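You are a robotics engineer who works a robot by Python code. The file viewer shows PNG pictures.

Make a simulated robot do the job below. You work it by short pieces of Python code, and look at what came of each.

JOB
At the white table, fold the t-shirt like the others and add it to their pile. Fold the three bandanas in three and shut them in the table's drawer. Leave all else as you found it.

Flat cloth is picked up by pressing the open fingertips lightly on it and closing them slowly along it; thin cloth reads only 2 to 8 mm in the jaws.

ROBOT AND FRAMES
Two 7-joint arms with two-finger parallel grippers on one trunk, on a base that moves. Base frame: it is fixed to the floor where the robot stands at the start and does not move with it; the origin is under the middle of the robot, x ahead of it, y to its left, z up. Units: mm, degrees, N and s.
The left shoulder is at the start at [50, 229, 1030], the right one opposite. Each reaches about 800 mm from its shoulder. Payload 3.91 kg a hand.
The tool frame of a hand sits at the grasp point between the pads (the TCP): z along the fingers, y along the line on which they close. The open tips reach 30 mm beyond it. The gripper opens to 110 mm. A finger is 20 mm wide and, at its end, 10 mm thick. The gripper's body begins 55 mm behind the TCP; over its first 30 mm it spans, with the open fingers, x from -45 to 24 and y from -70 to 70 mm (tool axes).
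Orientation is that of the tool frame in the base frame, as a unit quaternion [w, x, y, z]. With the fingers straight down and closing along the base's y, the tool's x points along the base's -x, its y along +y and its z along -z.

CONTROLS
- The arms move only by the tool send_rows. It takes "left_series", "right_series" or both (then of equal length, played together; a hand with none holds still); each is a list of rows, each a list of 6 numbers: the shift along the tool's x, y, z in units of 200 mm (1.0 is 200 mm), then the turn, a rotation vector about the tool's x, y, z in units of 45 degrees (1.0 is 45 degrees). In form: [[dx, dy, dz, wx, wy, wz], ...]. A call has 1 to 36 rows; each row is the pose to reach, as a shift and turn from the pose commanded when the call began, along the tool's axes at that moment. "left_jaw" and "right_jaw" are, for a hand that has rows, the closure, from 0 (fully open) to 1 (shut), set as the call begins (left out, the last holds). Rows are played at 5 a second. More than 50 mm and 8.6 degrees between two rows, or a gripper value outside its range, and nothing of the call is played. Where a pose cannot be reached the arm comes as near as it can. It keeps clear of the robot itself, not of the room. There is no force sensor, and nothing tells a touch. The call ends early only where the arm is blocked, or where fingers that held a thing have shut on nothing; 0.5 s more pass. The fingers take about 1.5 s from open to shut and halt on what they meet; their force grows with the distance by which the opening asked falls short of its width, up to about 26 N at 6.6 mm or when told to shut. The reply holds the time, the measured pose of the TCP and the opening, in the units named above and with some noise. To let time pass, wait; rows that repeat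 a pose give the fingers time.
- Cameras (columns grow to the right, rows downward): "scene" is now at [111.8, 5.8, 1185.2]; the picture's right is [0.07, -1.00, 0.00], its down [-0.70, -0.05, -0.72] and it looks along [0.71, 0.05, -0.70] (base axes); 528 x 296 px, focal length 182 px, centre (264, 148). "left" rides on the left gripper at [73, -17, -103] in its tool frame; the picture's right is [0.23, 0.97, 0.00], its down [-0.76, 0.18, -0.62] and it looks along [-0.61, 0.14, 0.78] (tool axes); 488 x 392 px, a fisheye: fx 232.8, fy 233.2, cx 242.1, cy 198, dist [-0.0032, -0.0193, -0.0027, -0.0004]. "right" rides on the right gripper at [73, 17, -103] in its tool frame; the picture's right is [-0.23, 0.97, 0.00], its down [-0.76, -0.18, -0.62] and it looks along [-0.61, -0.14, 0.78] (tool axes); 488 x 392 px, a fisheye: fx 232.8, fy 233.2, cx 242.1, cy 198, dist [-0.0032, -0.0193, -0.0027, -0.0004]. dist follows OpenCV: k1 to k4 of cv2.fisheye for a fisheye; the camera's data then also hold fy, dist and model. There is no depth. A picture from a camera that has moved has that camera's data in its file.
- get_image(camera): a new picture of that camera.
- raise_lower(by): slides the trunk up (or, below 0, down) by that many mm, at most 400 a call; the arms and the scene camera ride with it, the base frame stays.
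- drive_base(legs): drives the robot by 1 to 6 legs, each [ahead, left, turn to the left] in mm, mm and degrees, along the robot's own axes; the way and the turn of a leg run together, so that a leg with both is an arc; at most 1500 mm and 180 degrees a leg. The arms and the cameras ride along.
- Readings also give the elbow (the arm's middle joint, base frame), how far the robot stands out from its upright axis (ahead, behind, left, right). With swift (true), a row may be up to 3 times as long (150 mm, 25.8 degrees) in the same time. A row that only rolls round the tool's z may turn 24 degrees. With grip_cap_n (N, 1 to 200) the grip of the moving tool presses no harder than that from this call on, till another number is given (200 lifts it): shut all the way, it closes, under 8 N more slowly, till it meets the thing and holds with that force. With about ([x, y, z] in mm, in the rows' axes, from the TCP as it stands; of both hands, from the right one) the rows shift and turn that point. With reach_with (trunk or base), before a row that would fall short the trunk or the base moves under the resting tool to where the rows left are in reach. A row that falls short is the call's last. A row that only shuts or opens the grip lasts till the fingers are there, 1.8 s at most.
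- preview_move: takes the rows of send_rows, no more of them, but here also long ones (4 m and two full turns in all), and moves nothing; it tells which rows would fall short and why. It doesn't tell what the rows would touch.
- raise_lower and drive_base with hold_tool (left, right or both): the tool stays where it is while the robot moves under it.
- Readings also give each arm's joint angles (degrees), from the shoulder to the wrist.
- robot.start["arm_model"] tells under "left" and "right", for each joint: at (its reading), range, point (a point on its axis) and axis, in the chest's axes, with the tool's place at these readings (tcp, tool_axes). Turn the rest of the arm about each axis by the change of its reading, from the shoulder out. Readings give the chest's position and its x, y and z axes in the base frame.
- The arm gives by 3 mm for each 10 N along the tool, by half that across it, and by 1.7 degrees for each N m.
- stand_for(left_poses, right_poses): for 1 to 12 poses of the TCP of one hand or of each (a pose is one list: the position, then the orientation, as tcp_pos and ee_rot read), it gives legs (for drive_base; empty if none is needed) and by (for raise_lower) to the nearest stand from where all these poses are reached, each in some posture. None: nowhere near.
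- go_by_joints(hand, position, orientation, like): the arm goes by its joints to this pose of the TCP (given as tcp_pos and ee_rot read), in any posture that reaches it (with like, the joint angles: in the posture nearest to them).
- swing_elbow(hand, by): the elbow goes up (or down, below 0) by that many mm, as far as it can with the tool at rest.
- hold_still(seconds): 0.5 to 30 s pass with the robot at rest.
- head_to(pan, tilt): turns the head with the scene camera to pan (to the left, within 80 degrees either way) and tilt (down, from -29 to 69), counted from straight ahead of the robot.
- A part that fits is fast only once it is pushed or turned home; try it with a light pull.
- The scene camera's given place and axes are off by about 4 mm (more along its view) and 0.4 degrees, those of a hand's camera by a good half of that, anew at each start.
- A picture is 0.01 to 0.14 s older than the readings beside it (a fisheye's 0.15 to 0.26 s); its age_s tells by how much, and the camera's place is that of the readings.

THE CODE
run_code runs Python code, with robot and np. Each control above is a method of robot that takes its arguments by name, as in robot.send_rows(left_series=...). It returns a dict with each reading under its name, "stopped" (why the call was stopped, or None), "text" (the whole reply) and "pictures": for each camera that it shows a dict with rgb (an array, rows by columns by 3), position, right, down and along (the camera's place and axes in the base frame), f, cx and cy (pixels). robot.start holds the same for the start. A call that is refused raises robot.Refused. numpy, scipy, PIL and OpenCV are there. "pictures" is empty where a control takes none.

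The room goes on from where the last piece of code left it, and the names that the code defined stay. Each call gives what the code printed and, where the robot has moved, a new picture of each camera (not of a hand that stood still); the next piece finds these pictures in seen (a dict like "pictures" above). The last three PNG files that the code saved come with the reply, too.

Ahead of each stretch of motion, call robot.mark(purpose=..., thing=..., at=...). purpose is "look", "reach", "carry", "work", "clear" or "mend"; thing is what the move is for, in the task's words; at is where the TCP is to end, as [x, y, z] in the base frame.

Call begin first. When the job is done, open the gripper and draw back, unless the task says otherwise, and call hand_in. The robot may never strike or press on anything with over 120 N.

Request:
begin()

```text
The code runs in /workdir/runs/start0.
t: 0.0
left_tcp_pos: [395.7, 128.6, 834.4]
left_ee_rot: [-0.003, 0.004, 1.0, -0.002]
left_finger_gap: 110.0
left_joint angles: [82.1, 39.8, -81.9, 115.2, -93.8, 95.2, -105.6]
left_elbow: [299.0, 411.9, 997.9]
right_tcp_pos: [419.6, -233.6, 840.3]
right_ee_rot: [0.001, -0.003, 1.0, 0.003]
right_finger_gap: 110.0
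right_joint angles: [81.0, 55.7, -78.9, 113.2, -93.1, 94.9, -123.5]
right_elbow: [238.9, -474.1, 1004.3]
trunk travel left (down, up): [-250.0, 253.0]
robot x, y, heading: [-1.4, -1.0, 0.1]
stands out: [470.0, 300.0, 480.0, 540.0]
chest position: [-0.1, -0.0, 1029.7]
chest axes: [[1.0, 0.0, 0.0], [0.0, 1.0, 0.0], [0.0, 0.0, 1.0]]
head pan, tilt: [4.0, 44.3]
at 0 s; pictures: scene, right, left
```

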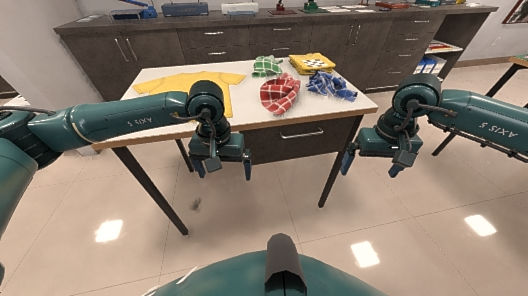

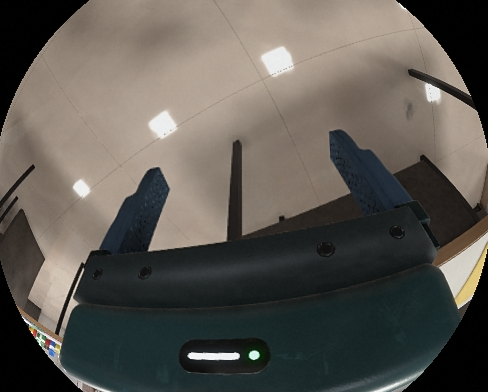

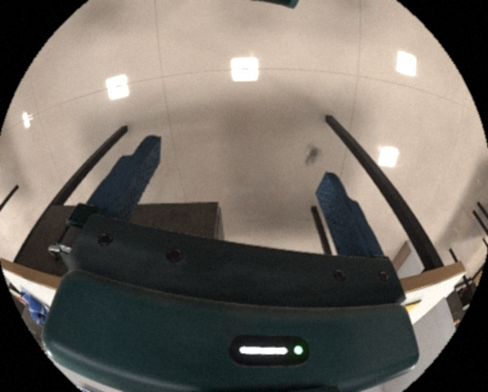

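```python
from PIL import Image
import cv2, json
s=robot.start
print(s.keys())
print({k:(v if k!='rgb' else v.shape) for k,v in s['pictures']['scene'].items()})
print(json.dumps(s['arm_model'],default=lambda o:np.array(o).tolist()))
im=Image.fromarray(s['pictures']['scene']['rgb'])
im.crop((80,20,420,250)).resize((1360,920),Image.LANCZOS).save('a.png')
```

```text
dict_keys(['stopped', 'text', 't', 'left_tcp_pos', 'left_ee_rot', 'left_finger_gap', 'left_joint angles', 'left_elbow', 'right_tcp_pos', 'right_ee_rot', 'right_finger_gap', 'right_joint angles', 'right_elbow', 'trunk travel left (down, up)', 'robot x, y, heading', 'stands out', 'chest position', 'chest axes', 'head pan, tilt', 'pictures', 'arm_model'])
{'position': array([ 111.8,    5.8, 1185.2]), 'right': array([ 0.0701, -0.9975,  0.    ]), 'down': array([-0.6968, -0.049 , -0.7156]), 'along': array([ 0.7138,  0.0502, -0.6985]), 'f': 182.0, 'cx': 264.0, 'cy': 148.0, 'age_s': 0.035, 'rgb': (296, 528, 3)}
{"left": {"at": [82.08, 39.84, -81.86, 115.16, -93.84, 95.23, -105.64], "range": [[-66.0, 170.0], [-23.0, 147.0], [-147.0, 147.0], [2.0, 144.0], [-164.0, 164.0], [-115.0, 115.0], [-172.0, 172.0]], "point": [[50.0, 164.6, 0.0], [50.0, 229.0, 0.0], [120.7, 288.6, -9.8], [298.7, 412.4, -31.7], [343.2, 325.3, -24.3], [396.8, 129.4, -5.3], [396.5, 129.2, -60.3]], "axis": [[0.0, -1.0, 0.0], [0.1378, 0.0, 0.9905], [-0.7605, -0.6406, 0.1058], [-0.0465, -0.1088, -0.993], [-0.2628, 0.9604, -0.0929], [0.9647, 0.2633, -0.0066], [0.0059, 0.0034, 1.0]], "slides": [false, false, false, false, false, false, false], "tcp": [395.7, 128.8, -195.3], "tool_axes": [[-1.0, 0.0065, 0.0059], [0.0065, 1.0, -0.0035], [-0.0059, -0.0034, -1.0]]}, "right": {"at": [81.02, 55.7, -78.94, 113.16, -93.09, 94.91, -123.52], "range": [[-66.0, 170.0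], [-23.0, 147.0], [-147.0, 147.0], [2.0, 144.0], [-164.0, 164.0], [-115.0, 115.0], [-172.0, 172.0]], "point": [[50.0, -164.6, 0.0], [50.0, -229.0, 0.0], [101.8, -305.8, -8.2], [239.2, -474.0, -26.0], [308.3, -404.8, -18.3], [419.4, -234.8, 0.6], [419.5, -234.4, -54.4]], "axis": [[0.0, -1.0, 0.0], [-0.1561, 0.0, -0.9877], [0.5567, -0.8261, -0.088], [-0.0033, -0.1082, 0.9941], [0.5448, 0.8334, 0.0925], [-0.8371, 0.547, 0.0025], [0.0016, 0.0071, -1.0]], "slides": [false, false, false, false, false, false, false], "tcp": [419.7, -233.5, -189.4], "tool_axes": [[-1.0, -0.0062, -0.0017], [-0.0062, 1.0, 0.0071], [0.0016, 0.0071, -1.0]]}}
at 0 s; pictures: a.png
```

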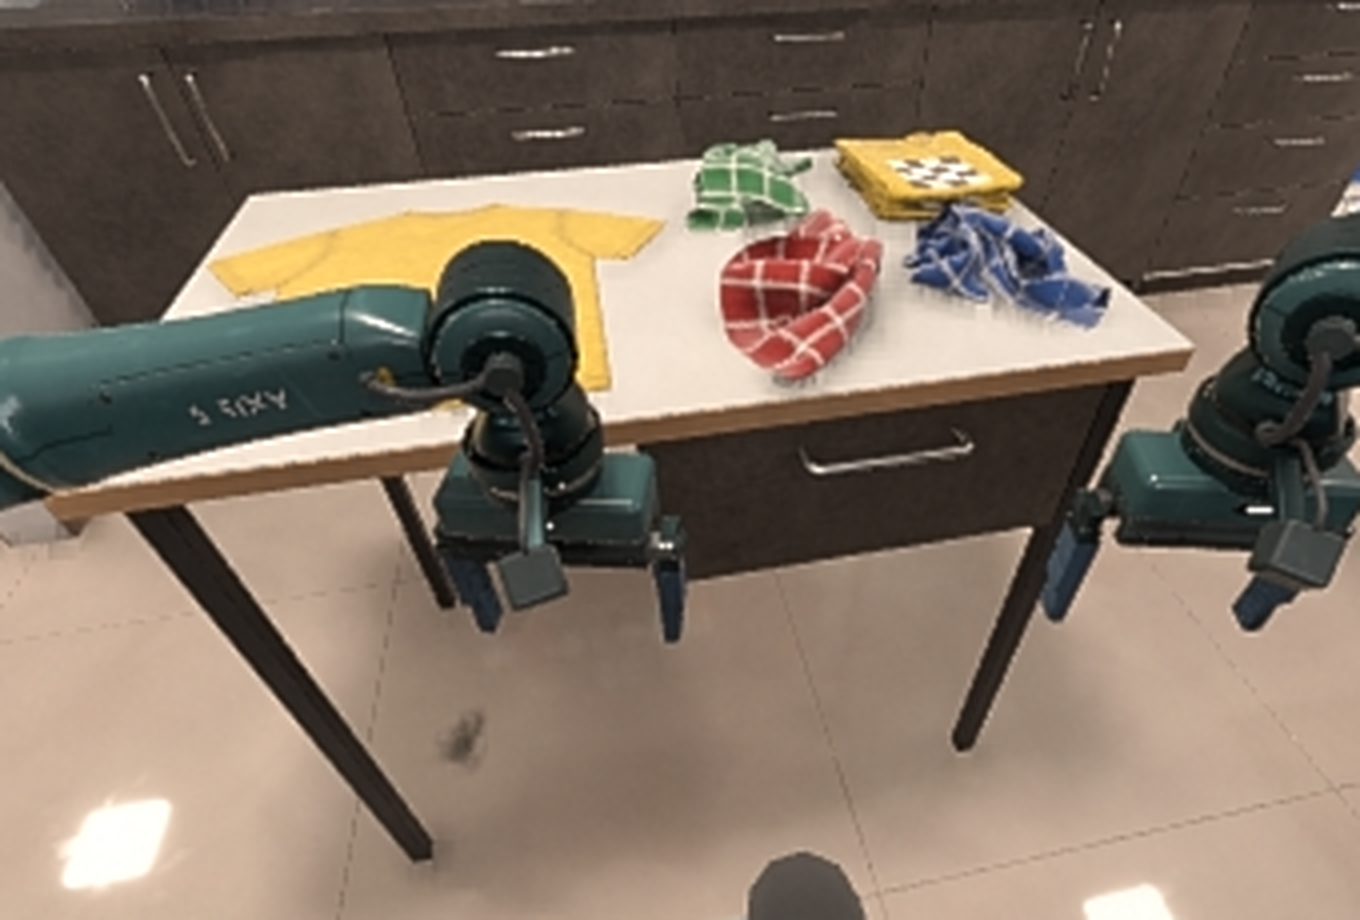

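```python
from scipy.spatial.transform import Rotation as Rot
def ray(p,u,v):
    u=np.asarray(u,float);v=np.asarray(v,float)
    if 'dist' in p and p.get('dist') is not None:
        x=(u-p['cx'])/p['f']; y=(v-p['cy'])/p.get('fy',p['f'])
        td=np.hypot(x,y); k=p['dist']; th=td.copy() if hasattr(td,'copy') else td
        for _ in range(20):
            f=th*(1+k[0]*th**2+k[1]*th**4+k[2]*th**6+k[3]*th**8)-td
            d=1+3*k[0]*th**2+5*k[1]*th**4+7*k[2]*th**6+9*k[3]*th**8
            th=th-f/d
        s=np.sin(th)/np.maximum(td,1e-9); x=x*s;y=y*s;z=np.cos(th)
    else:
        x=(u-p['cx'])/p['f']; y=(v-p['cy'])/p['f']; z=np.ones_like(x)
    d=x[...,None]*p['right']+y[...,None]*p['down']+z[...,None]*p['along']
    return d/np.linalg.norm(d,axis=-1,keepdims=True)
def onz(p,u,v,z):
    d=ray(p,u,v); t=(z-p['position'][2])/d[...,2]
    return p['position']+d*t[...,None]
def proj(p,P):
    P=np.asarray(P,float)-p['position']
    x=P@p['right'];y=P@p['down'];z=P@p['along']
    if 'dist' in p and p.get('dist') is not None:
        r=np.hypot(x,y); th=np.arctan2(r,z);k=p['dist']
        td=th*(1+k[0]*th**2+k[1]*th**4+k[2]*th**6+k[3]*th**8)
        s=td/np.maximum(r,1e-9)
        s=np.where(th<1.5,s,1e3)
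        return np.stack([p['cx']+p['f']*x*s,p['cy']+p.get('fy',p['f'])*y*s],-1)
    z=np.where(z>1e-3,z,1e-3)
    return np.stack([p['cx']+p['f']*x/z,p['cy']+p['f']*y/z],-1)
p=s['pictures']['scene']
print({k:v for k,v in s['pictures']['left'].items() if k!='rgb'})
c=lambda a,b:(80+a/4-.5,20+b/4-.5)
print('feet',onz(p,*c(425,857),0),onz(p,*c(962,748),0),onz(p,*c(447,606),0))
for z in (700,720,740,760,780):
    print(z,[onz(p,*c(*q),z).round() for q in [(45,497),(1193,349),(248,196),(830,150)]])
```

```text
{'position': array([323.7, 113.3, 937.5]), 'right': array([-0.2207,  0.9754, -0.0011]), 'down': array([0.7667, 0.1742, 0.618 ]), 'along': array([ 0.603 ,  0.1354, -0.7862]), 'f': 232.8, 'cx': 242.1, 'cy': 198.0, 'fy': 233.2, 'dist': array([-0.0032, -0.0193, -0.0027, -0.0004]), 'model': 'fisheye', 'age_s': 0.168}
feet [518.47267235 527.62475981   0.        ] [ 764.57259003 -341.99765453    0.        ] [1009.74732982  670.91091368    0.        ]
700 [array([584., 718., 700.]), array([ 940., -503.,  700.]), array([1333.,  940.,  700.]), array([1637.,  -67.,  700.])]
720 [array([564., 689., 720.]), array([ 906., -482.,  720.]), array([1282.,  901.,  720.]), array([1574.,  -64.,  720.])]
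740 [array([545., 659., 740.]), array([ 872., -461.,  740.]), array([1232.,  863.,  740.]), array([1511.,  -61.,  740.])]
760 [array([525., 630., 760.]), array([ 838., -440.,  760.]), array([1182.,  824.,  760.]), array([1449.,  -58.,  760.])]
780 [array([506., 601., 780.]), array([ 804., -419.,  780.]), array([1131.,  786.,  780.]), array([1386.,  -55.,  780.])]
at 0 s; pictures: none, as the robot has not moved
```

```python
def crop(p,box,k,name):
    im=Image.fromarray(p['rgb']).crop(box); im=im.resize((im.width*k,im.height*k),Image.BICUBIC); im.save(name)
crop(s['pictures']['left'],(0,180,488,392),3,'a.png')
crop(s['pictures']['right'],(0,140,488,392),3,'b.png')
crop(s['pictures']['scene'],(230,40,390,130),9,'c.png')
```

```text
at 0 s; pictures: a.png, b.png, c.png
```

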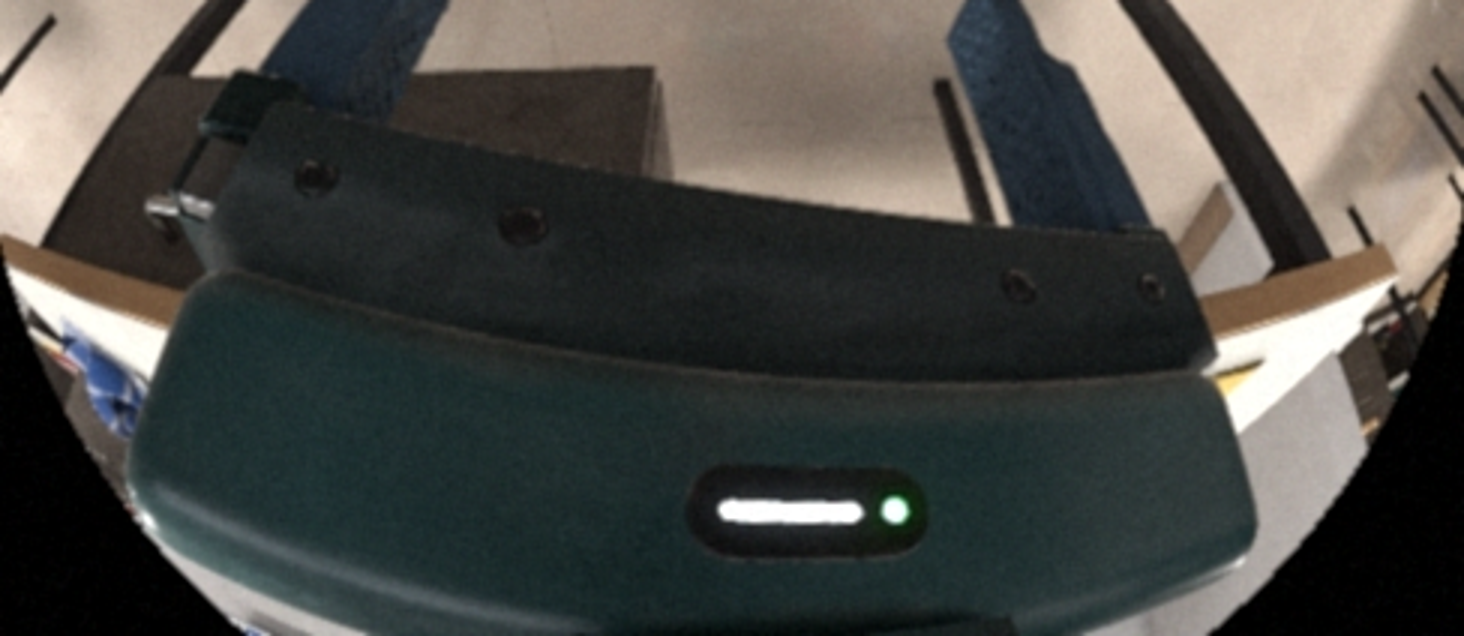

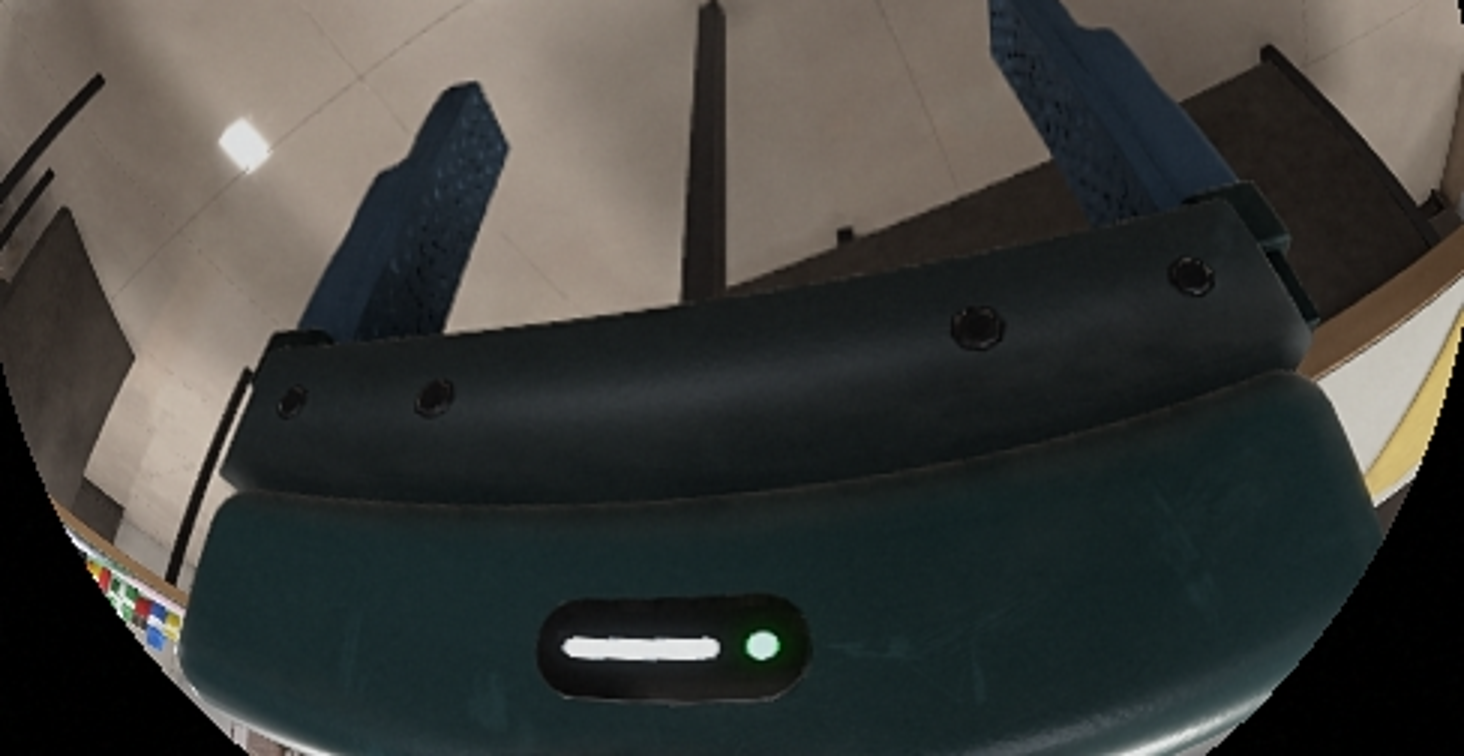

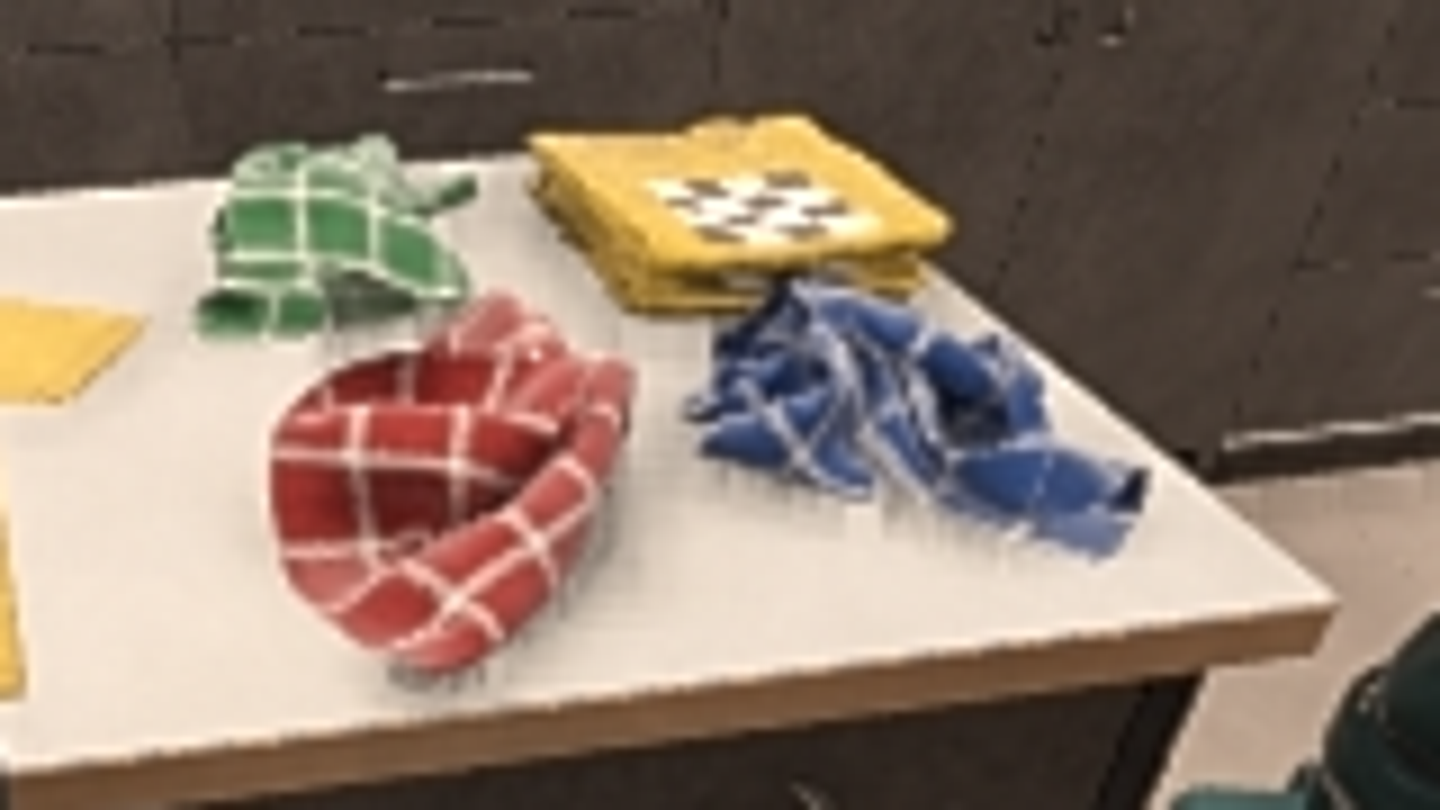

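```python
def tri(obs):
    A=np.zeros((3,3));b=np.zeros(3)
    for p,u,v in obs:
        d=ray(p,u,v);M=np.eye(3)-np.outer(d,d);A+=M;b+=M@p['position']
    X=np.linalg.solve(A,b)
    return X,[float(np.linalg.norm(np.cross(X-p['position'],ray(p,u,v))).round(1)) for p,u,v in obs]
L=s['pictures']['left'];Rr=s['pictures']['right']
print(tri([(p,*c(45,497)),(L,1397/3-.5,180+273/3-.5)]))
print(tri([(p,*c(425,857)),(L,328,116)]))
print(tri([(p,*c(962,748)),(Rr,237,141),(L,126,128)]))
for z in (760,780,800,820):
    print(z,onz(L,1300/3-.5,180+310/3,z).round(),onz(L,100/3,180+297/3,z).round(),onz(p,*c(45,497),z).round(),onz(p,*c(1193,349),z).round())
print([m for m in dir(robot) if not m.startswith('_')])
```

```text
(array([472.08704618, 540.75451488, 823.86159294]), [6.4, 6.4])
(array([524.24547247, 538.60658506, -13.84749259]), [4.5, 4.5])
(array([ 753.53310405, -328.95189808,   20.26128162]), [6.9, 3.7, 3.3])
760 [611. 645. 760.] [ 851. -339.  760.] [525. 630. 760.] [ 838. -440.  760.]
780 [579. 586. 780.] [ 792. -288.  780.] [506. 601. 780.] [ 804. -419.  780.]
800 [547. 526. 800.] [ 732. -237.  800.] [487. 571. 800.] [ 769. -398.  800.]
820 [514. 466. 820.] [ 673. -186.  820.] [467. 542. 820.] [ 735. -377.  820.]
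['Refused', 'start']
at 0 s; pictures: none, as the robot has not moved
```

```python
robot.mark(purpose="look",thing="the white table",at=[396,129,1074])
r=robot.raise_lower(by=240)
print(r['text'])
p2=robot.get_image(camera='scene')['pictures']['scene']
crop(p2,(80,40,420,270),4,'a.png')
```

```text
t: 3.5
left_tcp_pos: [395.8, 128.9, 1073.2]
left_ee_rot: [-0.003, 0.003, 1.0, -0.002]
left_finger_gap: 110.0
left_joint angles: [81.6, 39.8, -81.7, 115.2, -94.3, 95.2, -105.7]
left_elbow: [298.0, 412.0, 1237.1]
right_tcp_pos: [419.8, -233.5, 1079.4]
right_ee_rot: [0.001, -0.003, 1.0, 0.003]
right_finger_gap: 110.0
right_joint angles: [80.5, 55.7, -78.7, 113.1, -93.4, 94.9, -123.6]
right_elbow: [239.1, -474.0, 1243.0]
trunk travel left (down, up): [-490.0, 13.0]
robot x, y, heading: [-1.4, -1.0, 0.1]
stands out: [470.0, 300.0, 480.0, 540.0]
chest position: [0.2, 0.1, 1270.9]
chest axes: [[1.0, 0.0, -0.0002], [0.0, 1.0, 0.0], [0.0002, 0.0, 1.0]]
head pan, tilt: [4.0, 44.3]
at 3 s; pictures: scene, right, left, a.png
```

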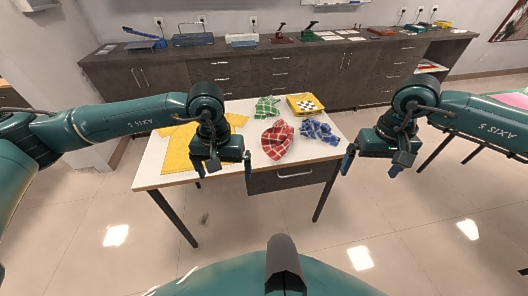

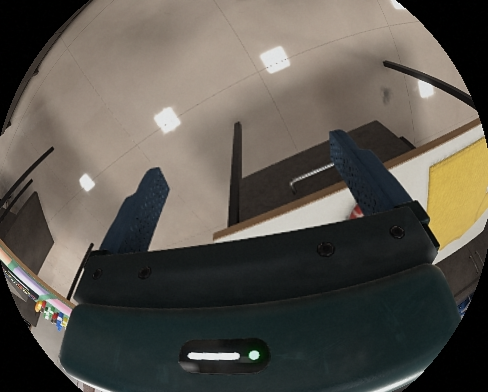

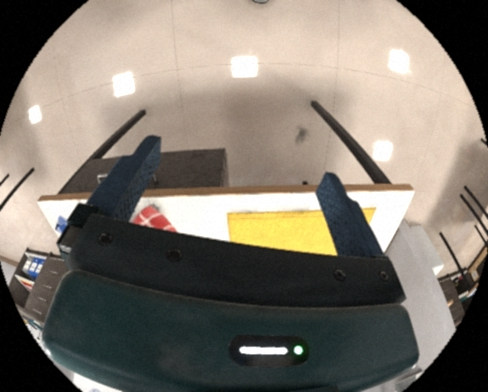

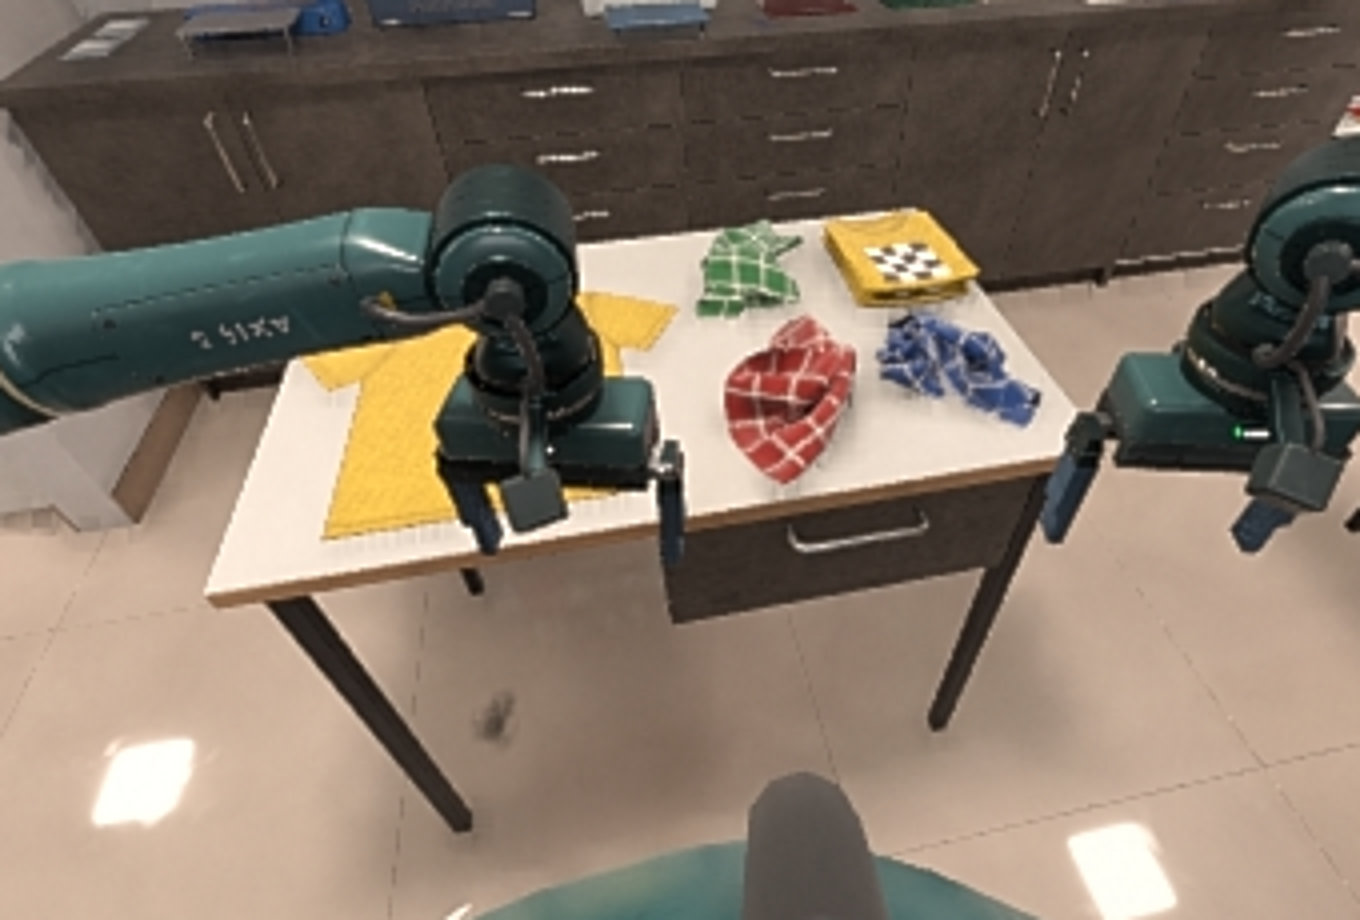

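```python
S1=dict(seen)
c2=lambda a,b:(80+a/4-.5,40+b/4-.5)
L2=seen['left'];R2=seen['right']
FL=tri([(p,*c(45,497)),(p2,*c2(205,595)),(L2,414,190),(L,1397/3-.5,180+273/3-.5)]);print(FL)
FR=tri([(p,*c(1193,349)),(L2,38,201),(R2,214,239)]);print(FR)
print('hem L',tri([(p2,*c2(324,538)),(L2,375,208)]))
print('hem R',tri([(p,*c(610,388)),(L2,228,212),(R2,429,167)]))
print('sleeve R',tri([(p,*c(665,220)),(p2,*c2(678,306))]))
print('sleeve L',tri([(p,*c(209,265)),(p2,*c2(301,358))]))
print('drawer BL',tri([(p2,*c2(675,622)),(L2,224,148),(R2,375,121)]))
print('handle L',tri([(p,*c(812,468)),(p2,*c2(800,548))]))
print('handle R',tri([(p,*c(968,448)),(p2,*c2(925,528)),(R2,292,185)]))
print('pile BL',tri([(p,*c(836,141)),(p2,*c2(823,222))]))
print('pile FR',tri([(p,*c(1022,180)),(p2,*c2(979,272))]))
```

```text
(array([477.81187917, 553.86848346, 819.77264083]), [8.0, 5.2, 7.2, 6.1])
(array([ 725.56366785, -369.2162226 ,  826.68023521]), [1.6, 0.2, 1.4])
hem L (array([546.98115804, 465.25282938, 827.86740497]), [4.8, 4.8])
hem R (array([629.17080173, 153.8842478 , 828.22834538]), [4.1, 1.7, 2.8])
sleeve R (array([987.15497938, 155.41018107, 822.52210506]), [1.0, 1.0])
sleeve L (array([832.5925492 , 639.04249626, 822.30002751]), [0.0, 0.0])
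drawer BL (array([610.63794991, 124.84028067, 593.77715479]), [2.5, 1.6, 1.8])
handle L (array([621.65676609, -27.93629562, 749.72439352]), [1.7, 1.7])
handle R (array([ 664.23365992, -173.48094371,  750.73938277]), [2.8, 4.1, 6.6])
pile BL (array([1193.87255972,  -54.14958119,  852.77940029]), [0.9, 0.9])
pile FR (array([1056.35701778, -277.53980921,  855.45761861]), [1.5, 1.5])
at 3 s; pictures: none, as the robot has not moved
```

```python
from scipy.spatial.transform import Slerp
from scipy.interpolate import PchipInterpolator
H=15.9; ZT=823.
RT=Rot.from_euler('z',H,degrees=True).as_matrix()
def T2B(P): return np.asarray(P,float)@RT.T
def B2T(P): return np.asarray(P,float)@RT
R0=np.diag([-1.,1,-1])
def ori(yaw=0,tilt=0,roll=0,spin=0):
    return Rot.from_euler('ZYX',[H+yaw,-tilt,roll],degrees=True).as_matrix()@R0@Rot.from_euler('z',spin,degrees=True).as_matrix()
def pose(u,v,h,yaw=0,tilt=0,roll=0,spin=0):
    "fingertip centre at table coords u,v and h above the top"
    R=ori(yaw,tilt,roll,spin); return (T2B([u,v,ZT+h])-30*R[:,2],R)
def q2R(q): return Rot.from_quat([q[1],q[2],q[3],q[0]]).as_matrix()
def R2q(R):
    q=Rot.from_matrix(R).as_quat(); return [q[3],q[0],q[1],q[2]]
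ST={}; CMD={}
def upd(r):
    for k,v in r.items():
        if k not in('pictures','text'): ST[k]=v
def meas(h): return (np.array(ST[h+'_tcp_pos'],float),q2R(ST[h+'_ee_rot']))
def sync():
    for h in('left','right'): CMD[h]=meas(h)
def tip(P):
    t=B2T(P[0]+30*P[1][:,2]); t[2]-=ZT; return t
def status():
    for h in('left','right'):
        m=meas(h)
        print(h,'tip',tip(m).round(1),'cmd',tip(CMD[h]).round(1),'dang %.1f'%np.degrees(Rot.from_matrix(m[1].T@CMD[h][1]).magnitude()),'gap',ST[h+'_finger_gap'],'q',np.round(ST[h+'_joint angles']).astype(int).tolist(),'elb',(B2T(ST[h+'_elbow'])-[0,0,ZT]).round())
    b=ST['robot x, y, heading'];print('base',B2T([b[0],b[1],0])[:2].round(),'hd %.1f'%(b[2]-H),'chest z',ST['chest position'][2],'t',ST['t'],'stopped',ST['stopped'])
upd(r);sync()
def paths(W,step=40,ang=7.5,nmin=1,smooth=True,ease=True):
    "W: hand -> list of poses (same count); returns hand -> sampled poses"
    hs=list(W); K=len(W[hs[0]]); A={h:[CMD[h]]+list(W[h]) for h in hs}
    steps=np.broadcast_to(step,(K,)).astype(float)
    d=[]
    for i in range(K):
        d.append(max(1e-3,max(max(np.linalg.norm(A[h][i+1][0]-A[h][i][0])/steps[i],np.degrees(Rot.from_matrix(A[h][i][1].T@A[h][i+1][1]).magnitude())/ang) for h in hs)))
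    s_=np.r_[0,np.cumsum(d)]
    N=max(nmin,int(np.ceil(s_[-1]-1e-6)))
    while True:
        t=np.linspace(0,1,N+1)
        if ease and N>3: t=t-0.35*np.sin(2*np.pi*t)/(2*np.pi)
        t=np.clip(t*s_[-1],0,s_[-1]); out={};ok=True
        for h in hs:
            P=np.array([a[0] for a in A[h]])
            PP=PchipInterpolator(s_,P)(t) if (smooth and K>1) else np.stack([np.interp(t,s_,P[:,j]) for j in range(3)],1)
            RR=Slerp(s_,Rot.from_matrix([a[1] for a in A[h]]))(t)
            if np.linalg.norm(np.diff(PP,axis=0),axis=1).max()>49 or np.degrees((RR[:-1].inv()*RR[1:]).magnitude()).max()>8.4: ok=False
            out[h]=list(zip(PP[1:],RR[1:].as_matrix()))
        if ok: return out
        N+=1
def rows_of(h,ps,base=None):
    p0,R0_=base or CMD[h]
    return [list(np.r_[R0_.T@(p-p0)/200,np.degrees(Rot.from_matrix(R0_.T@R).as_rotvec())/45].astype(float)) for p,R in ps]
LAST={}
def play(S,lj=None,rj=None,**kw):
    n=len(next(iter(S.values())))
    nch=int(np.ceil(n/36)); per=int(np.ceil(n/nch))
    for i in range(0,n,per):
        a=dict(kw)
        for h in S: a[h+'_series']=rows_of(h,S[h][i:i+per])
        if lj is not None and 'left' in S: a['left_jaw']=float(lj)
        if rj is not None and 'right' in S: a['right_jaw']=float(rj)
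        r=robot.send_rows(**a); upd(r); LAST['r']=r
        for h in S: CMD[h]=S[h][i:i+per][-1]
        bad=r['stopped'] or any(np.linalg.norm(meas(h)[0]-CMD[h][0])>12 for h in S)
        if bad:
            print('!!',r['text']); return r
    return r
def go(l=None,r=None,lj=None,rj=None,step=36,ang=6.2,nmin=1,smooth=True,ease=True,**kw):
    W={}
    if l is not None: W['left']=l if isinstance(l,list) else [l]
    if r is not None: W['right']=r if isinstance(r,list) else [r]
    return play(paths(W,step,ang,nmin,smooth,ease),lj,rj,**kw)
def prev(l=None,r=None):
    a={}
    if l is not None: a['left_series']=rows_of('left',l if isinstance(l,list) else [l])
    if r is not None: a['right_series']=rows_of('right',r if isinstance(r,list) else [r])
    t=robot.preview_move(**a); print(t['text']); return t
def jaw(g): return float(np.clip(1-g/110,0,1))
def mark(pu,th,P): robot.mark(purpose=pu,thing=th,at=[float(x) for x in (P[0] if isinstance(P,tuple) else P)])
def snap(c): return robot.get_image(camera=c)['pictures'][c]
def ortho(p,u0,u1,v0,v1,h=0,k=1.5,name=None,grid=50,pts=None):
    "top view: up = +u, left = +v"
    U=np.arange(u1,u0,-1/k);V=np.arange(v1,v0,-1/k)
    VV,UU=np.meshgrid(V,U); P=T2B(np.stack([UU,VV,np.full_like(UU,ZT+h)],-1))
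    m=proj(p,P).astype(np.float32)
    im=cv2.remap(p['rgb'],m[...,0],m[...,1],cv2.INTER_CUBIC)
    if grid:
        ov=im.copy()
        for u in range(int(np.ceil(u0/grid))*grid,int(u1),grid):
            y=int(round((u1-u)*k));cv2.line(ov,(0,y),(im.shape[1],y),(0,200,255),1)
        for v in range(int(np.ceil(v0/grid))*grid,int(v1),grid):
            x=int(round((v1-v)*k));cv2.line(ov,(x,0),(x,im.shape[0]),(0,200,255),1)
        im=cv2.addWeighted(ov,.35,im,.65,0)
        for u in range(int(np.ceil(u0/grid))*grid,int(u1),grid): cv2.putText(im,str(u),(2,int((u1-u)*k)+4),0,.45,(255,0,255),1,cv2.LINE_AA)
        for v in range(int(np.ceil(v0/grid))*grid,int(v1),grid): cv2.putText(im,str(v),(int((v1-v)*k)-14,12),0,.45,(255,0,255),1,cv2.LINE_AA)
    for q in (pts or []): cv2.circle(im,(int((v1-q[1])*k),int((u1-q[0])*k)),4,(255,0,0),1)
    if name: Image.fromarray(im).save(name)
    return im
AM=s['arm_model']
def fk(h,q):
    m=AM[h];R=np.eye(3);t=np.zeros(3);pts=[];axs=[]
    for i in range(7):
        a=np.array(m['axis'][i]);a=a/np.linalg.norm(a);pt=np.array(m['point'][i])
        pts.append(R@pt+t);axs.append(R@a)
        Ri=Rot.from_rotvec(a*np.radians(q[i]-m['at'][i])).as_matrix()
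        t=t+R@(pt-Ri@pt);R=R@Ri
    return R@np.array(m['tcp'])+t,R@np.array(m['tool_axes']).T,np.array(pts),np.array(axs)
def ik(h,P,stand,q0=None,it=60):
    "stand=(u,v,heading rel. table,chest z)"
    Rb=Rot.from_euler('z',H+stand[2],degrees=True).as_matrix();c=T2B([stand[0],stand[1],stand[3]])
    pt=Rb.T@(P[0]-c);Rt=Rb.T@P[1]; rg=np.array(AM[h]['range']);q=np.array(q0 if q0 is not None else ST[h+'_joint angles'],float)
    for _ in range(it):
        p_,R_,pts,axs=fk(h,q)
        e=np.r_[pt-p_,200*Rot.from_matrix(Rt@R_.T).as_rotvec()]
        if np.linalg.norm(e)<.5:break
        J=np.vstack([np.cross(axs,p_-pts).T,200*axs.T])
        free=np.ones(7)
        for _2 in range(2):
            Jf=J*free;dq=np.degrees(Jf.T@np.linalg.solve(Jf@Jf.T+100*np.eye(6),e))
            free=free*~(((q<=rg[:,0]+3.01)&(dq<0))|((q>=rg[:,1]-3.01)&(dq>0)))
        dq*=min(1,12/np.abs(dq).max()) if np.abs(dq).max()>0 else 1
        q=np.clip(q+dq,rg[:,0]+3,rg[:,1]-3)
    W=B2T(pts@Rb.T+c)-[0,0,ZT]
    return q,float(np.linalg.norm(e)),W
def chk(h,Ps,stand,q0=None):
    q=q0
    for P in Ps:
        q,e,W=ik(h,P,stand,q);print(h,tip(P).round(),'err %.0f'%e,q.round().astype(int).tolist(),'elb',W[3].round(),'wr',W[5].round())
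    return q
status()
ortho(p2,550,1250,-620,450,k=1.2,name='a.png')
ortho(p,550,1250,-620,450,k=1.2,name='b.png')
for cz in (1100,1180,1270):
  print(cz)
  chk('left',[pose(985,360,0,0,25),pose(985,80,10,0,30),pose(1060,190,0,0,35)],(350,137,0,cz))
  chk('right',[pose(665,285,0,0,0),pose(665,160,10,0,0)],(350,137,0,cz))
```

```text
left tip [415.8  15.5 220.2] cmd [415.8  15.5 220.2] dang 0.0 gap 110.0 q [82, 40, -82, 115, -94, 95, -106] elb [399. 315. 414.]
right tip [ 339.9 -339.4  226.4] cmd [ 339.9 -339.4  226.4] dang 0.0 gap 110.0 q [80, 56, -79, 113, -93, 95, -124] elb [ 100. -521.  420.]
base [-2. -1.] hd -15.8 chest z 1270.9 t 3.5 stopped None
1100
left [985. 360.   0.] err 0 [77, 38, -84, 78, -117, 68, -135] elb [651. 540. 221.] wr [892. 360. 199.]
left [985.  80.  10.] err 0 [79, -4, -87, 55, -128, 72, -116] elb [703. 326. 220.] wr [875.  80. 201.]
left [1060.  190.    0.] err 0 [78, 6, -86, 50, -128, 60, -128] elb [704. 381. 214.] wr [934. 190. 180.]
right [665. 285.   0.] err 0 [76, -11, -89, 89, -103, 93, -81] elb [692. -14. 207.] wr [665. 285. 220.]
right [665. 160.  10.] err 0 [77, 12, -87, 113, -102, 95, -80] elb [ 699. -138.  208.] wr [665. 160. 230.]
1180
left [985. 360.   0.] err 0 [70, 35, -86, 72, -121, 59, -135] elb [651. 526. 268.] wr [892. 360. 199.]
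left [985.  80.  10.] err 0 [71, -7, -89, 47, -133, 64, -117] elb [689. 309. 259.] wr [875.  80. 201.]
left [1060.  190.    0.] err 0 [71, 2, -88, 38, -131, 51, -129] elb [694. 354. 256.] wr [934. 190. 180.]
right [665. 285.   0.] err 0 [67, -11, -94, 84, -112, 88, -84] elb [677. -15. 239.] wr [665. 285. 220.]
right [665. 160.  10.] err 0 [69, 12, -94, 109, -112, 89, -82] elb [ 686. -140.  245.] wr [665. 160. 230.]
1270
left [985. 360.   0.] err 0 [63, 28, -89, 59, -123, 48, -137] elb [651. 496. 318.] wr [892. 360. 199.]
left [985.  80.  10.] err 0 [63, -17, -90, 22, -135, 49, -123] elb [657. 255. 314.] wr [875.  80. 201.]
left [1060.  190.    0.] err 13 [63, -14, -101, 5, -111, 32, -143] elb [673. 303. 313.] wr [920. 196. 179.]
right [665. 285.   0.] err 0 [57, -12, -99, 73, -121, 80, -90] elb [650.  -9. 282.] wr [665. 285. 220.]
right [665. 160.  10.] err 0 [60, 12, -100, 99, -122, 80, -87] elb [ 665. -135.  290.] wr [665. 160. 230.]
at 3 s; pictures: a.png, b.png
```

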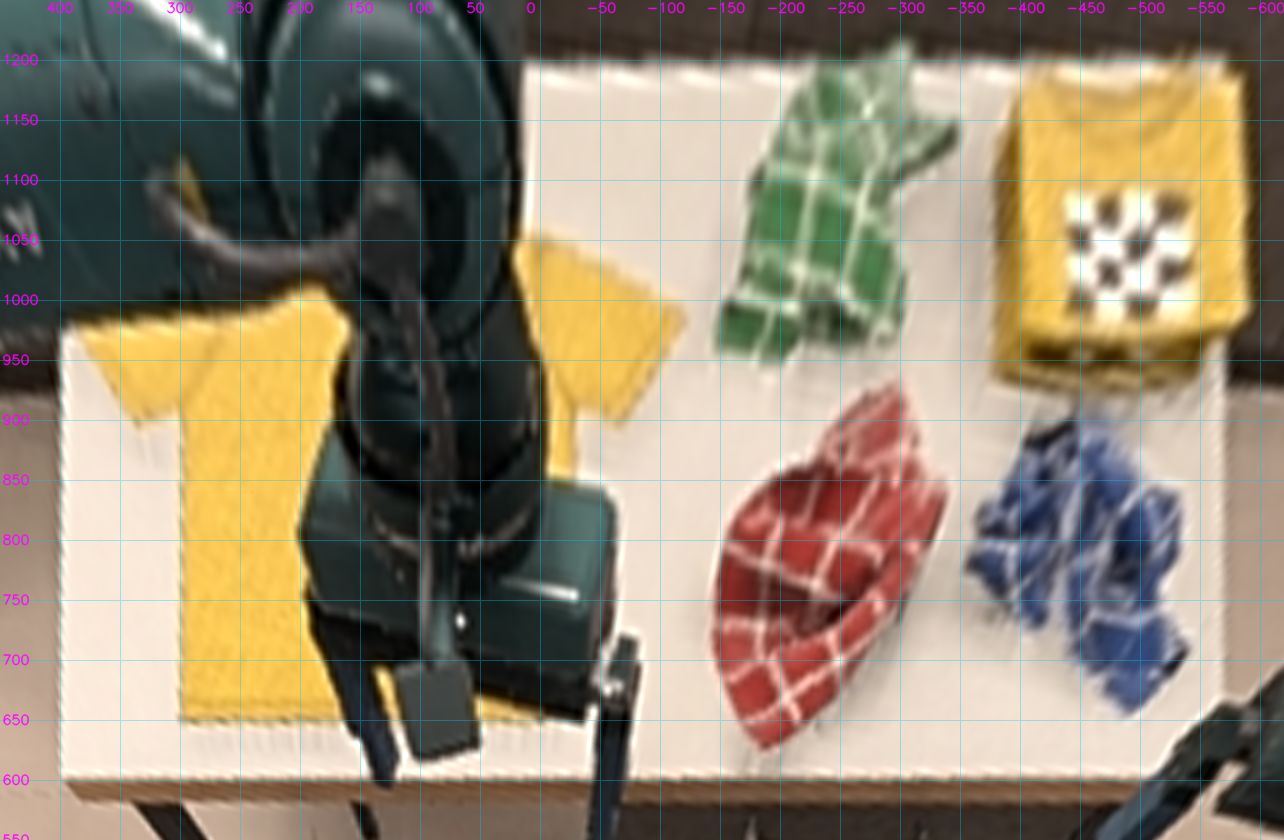

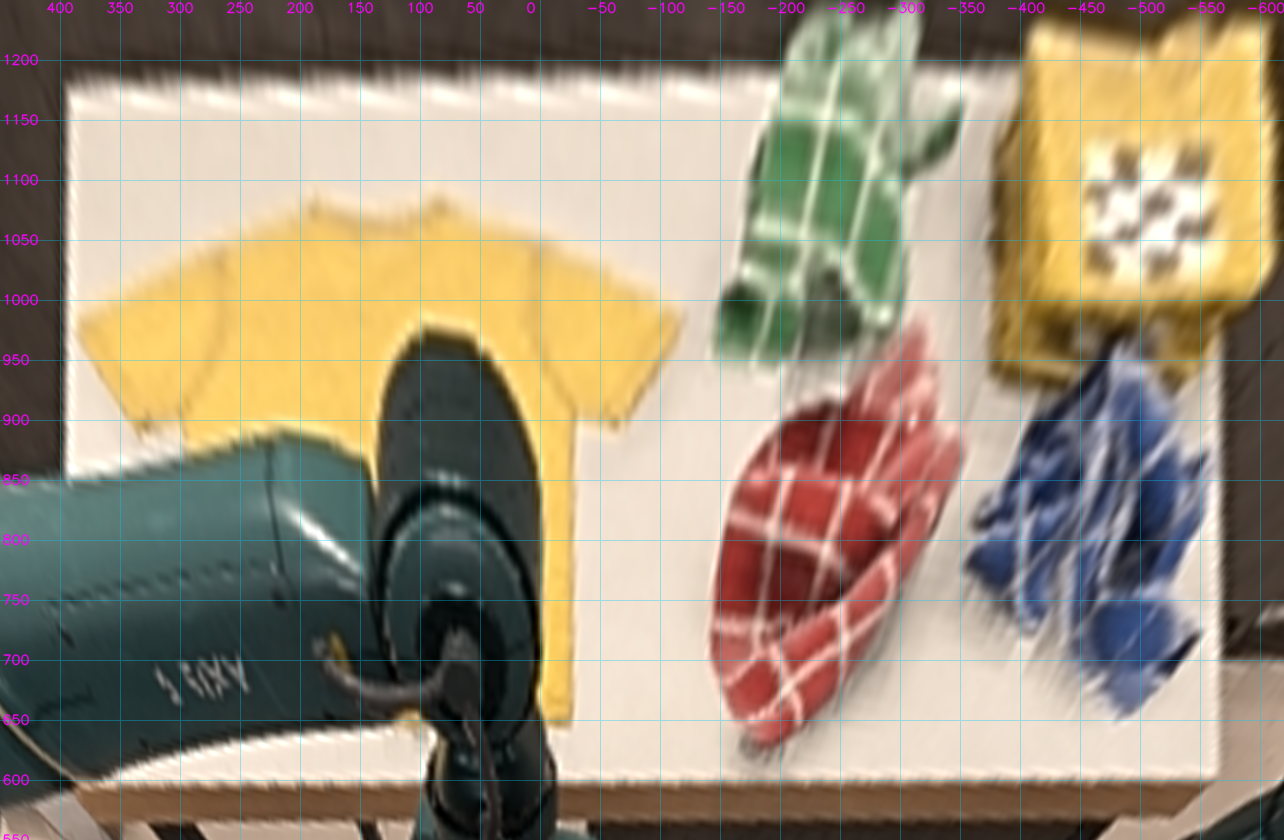

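```python
ZT=824.
def leg_to(u,v,hd=0):
    b=ST['robot x, y, heading'];d=T2B([u,v,0])[:2]-np.array(b[:2]);a=np.radians(b[2])
    d=np.array([[np.cos(a),np.sin(a)],[-np.sin(a),np.cos(a)]])@d
    th=np.radians(H+hd-b[2])
    if abs(th)>1e-3:
        V=np.array([[np.sin(th),-(1-np.cos(th))],[1-np.cos(th),np.sin(th)]])/th;d=np.linalg.solve(V,d)
    return [float(d[0]),float(d[1]),float(np.degrees(th))]
def drive(u,v,hd=0,**kw):
    r=robot.drive_base(legs=[leg_to(u,v,hd)],**kw);upd(r);sync();LAST['r']=r
    if r['stopped']:print(r['text'])
    return r
mark('reach','the t-shirt',pose(705,263,220))
drive(310,134);status()
r=robot.head_to(pan=0,tilt=55);upd(r)
print(r['text'])
```

```text
left tip [708.7 260.6 220.4] cmd [708.7 260.6 220.4] dang 0.0 gap 110.0 q [82, 40, -82, 115, -94, 95, -106] elb [613. 545. 413.]
right tip [ 732.6 -101.5  226.4] cmd [ 732.6 -101.5  226.4] dang 0.0 gap 110.0 q [81, 56, -79, 113, -93, 95, -124] elb [ 552. -341.  420.]
base [313. 134.] hd 0.1 chest z 1271.1 t 5.8 stopped None
t: 6.9
left_tcp_pos: [611.0, 446.3, 1074.2]
left_ee_rot: [-0.002, -0.134, 0.991, -0.002]
left_finger_gap: 110.0
left_joint angles: [81.7, 39.8, -81.7, 115.2, -94.2, 95.3, -105.7]
left_elbow: [440.1, 693.0, 1237.1]
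right_tcp_pos: [733.0, 104.2, 1080.1]
right_ee_rot: [0.0, -0.141, 0.99, 0.004]
right_finger_gap: 110.0
right_joint angles: [80.6, 55.7, -78.6, 113.2, -93.4, 95.0, -123.6]
right_elbow: [625.3, -176.1, 1244.0]
trunk travel left (down, up): [-491.0, 12.0]
robot x, y, heading: [264.8, 214.6, 16.0]
stands out: [470.0, 300.0, 480.0, 540.0]
chest position: [265.6, 214.7, 1271.2]
chest axes: [[0.9622, 0.2724, 0.0], [-0.2724, 0.9622, 0.0], [0.0, 0.0, 1.0]]
head pan, tilt: [-0.1, 55.0]
at 7 s; pictures: scene, right, left
```

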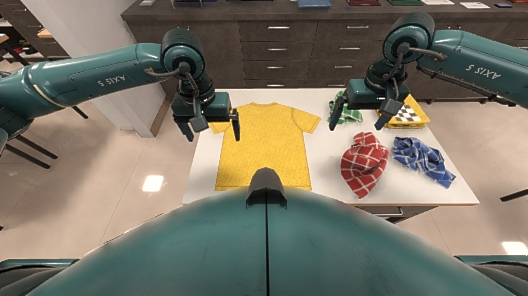

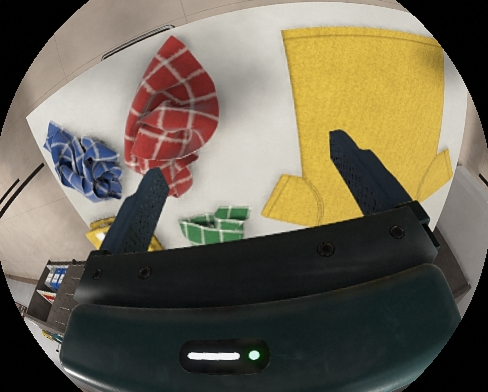

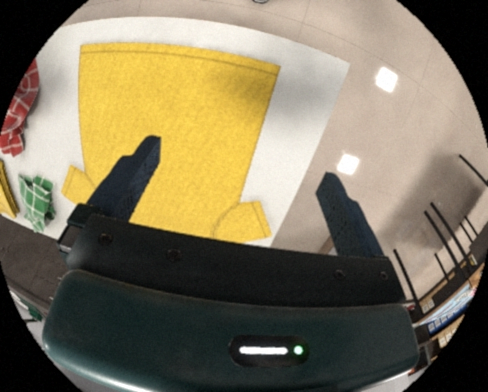

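```python
S2=dict(seen)
ortho(seen['scene'],550,1250,-620,450,k=1.2,name='a.png')
ortho(seen['right'],550,1250,-620,450,k=1.2,name='b.png')
ortho(seen['left'],550,1250,-620,450,k=1.2,name='c.png')
```

```text
at 7 s; pictures: a.png, b.png, c.png
```

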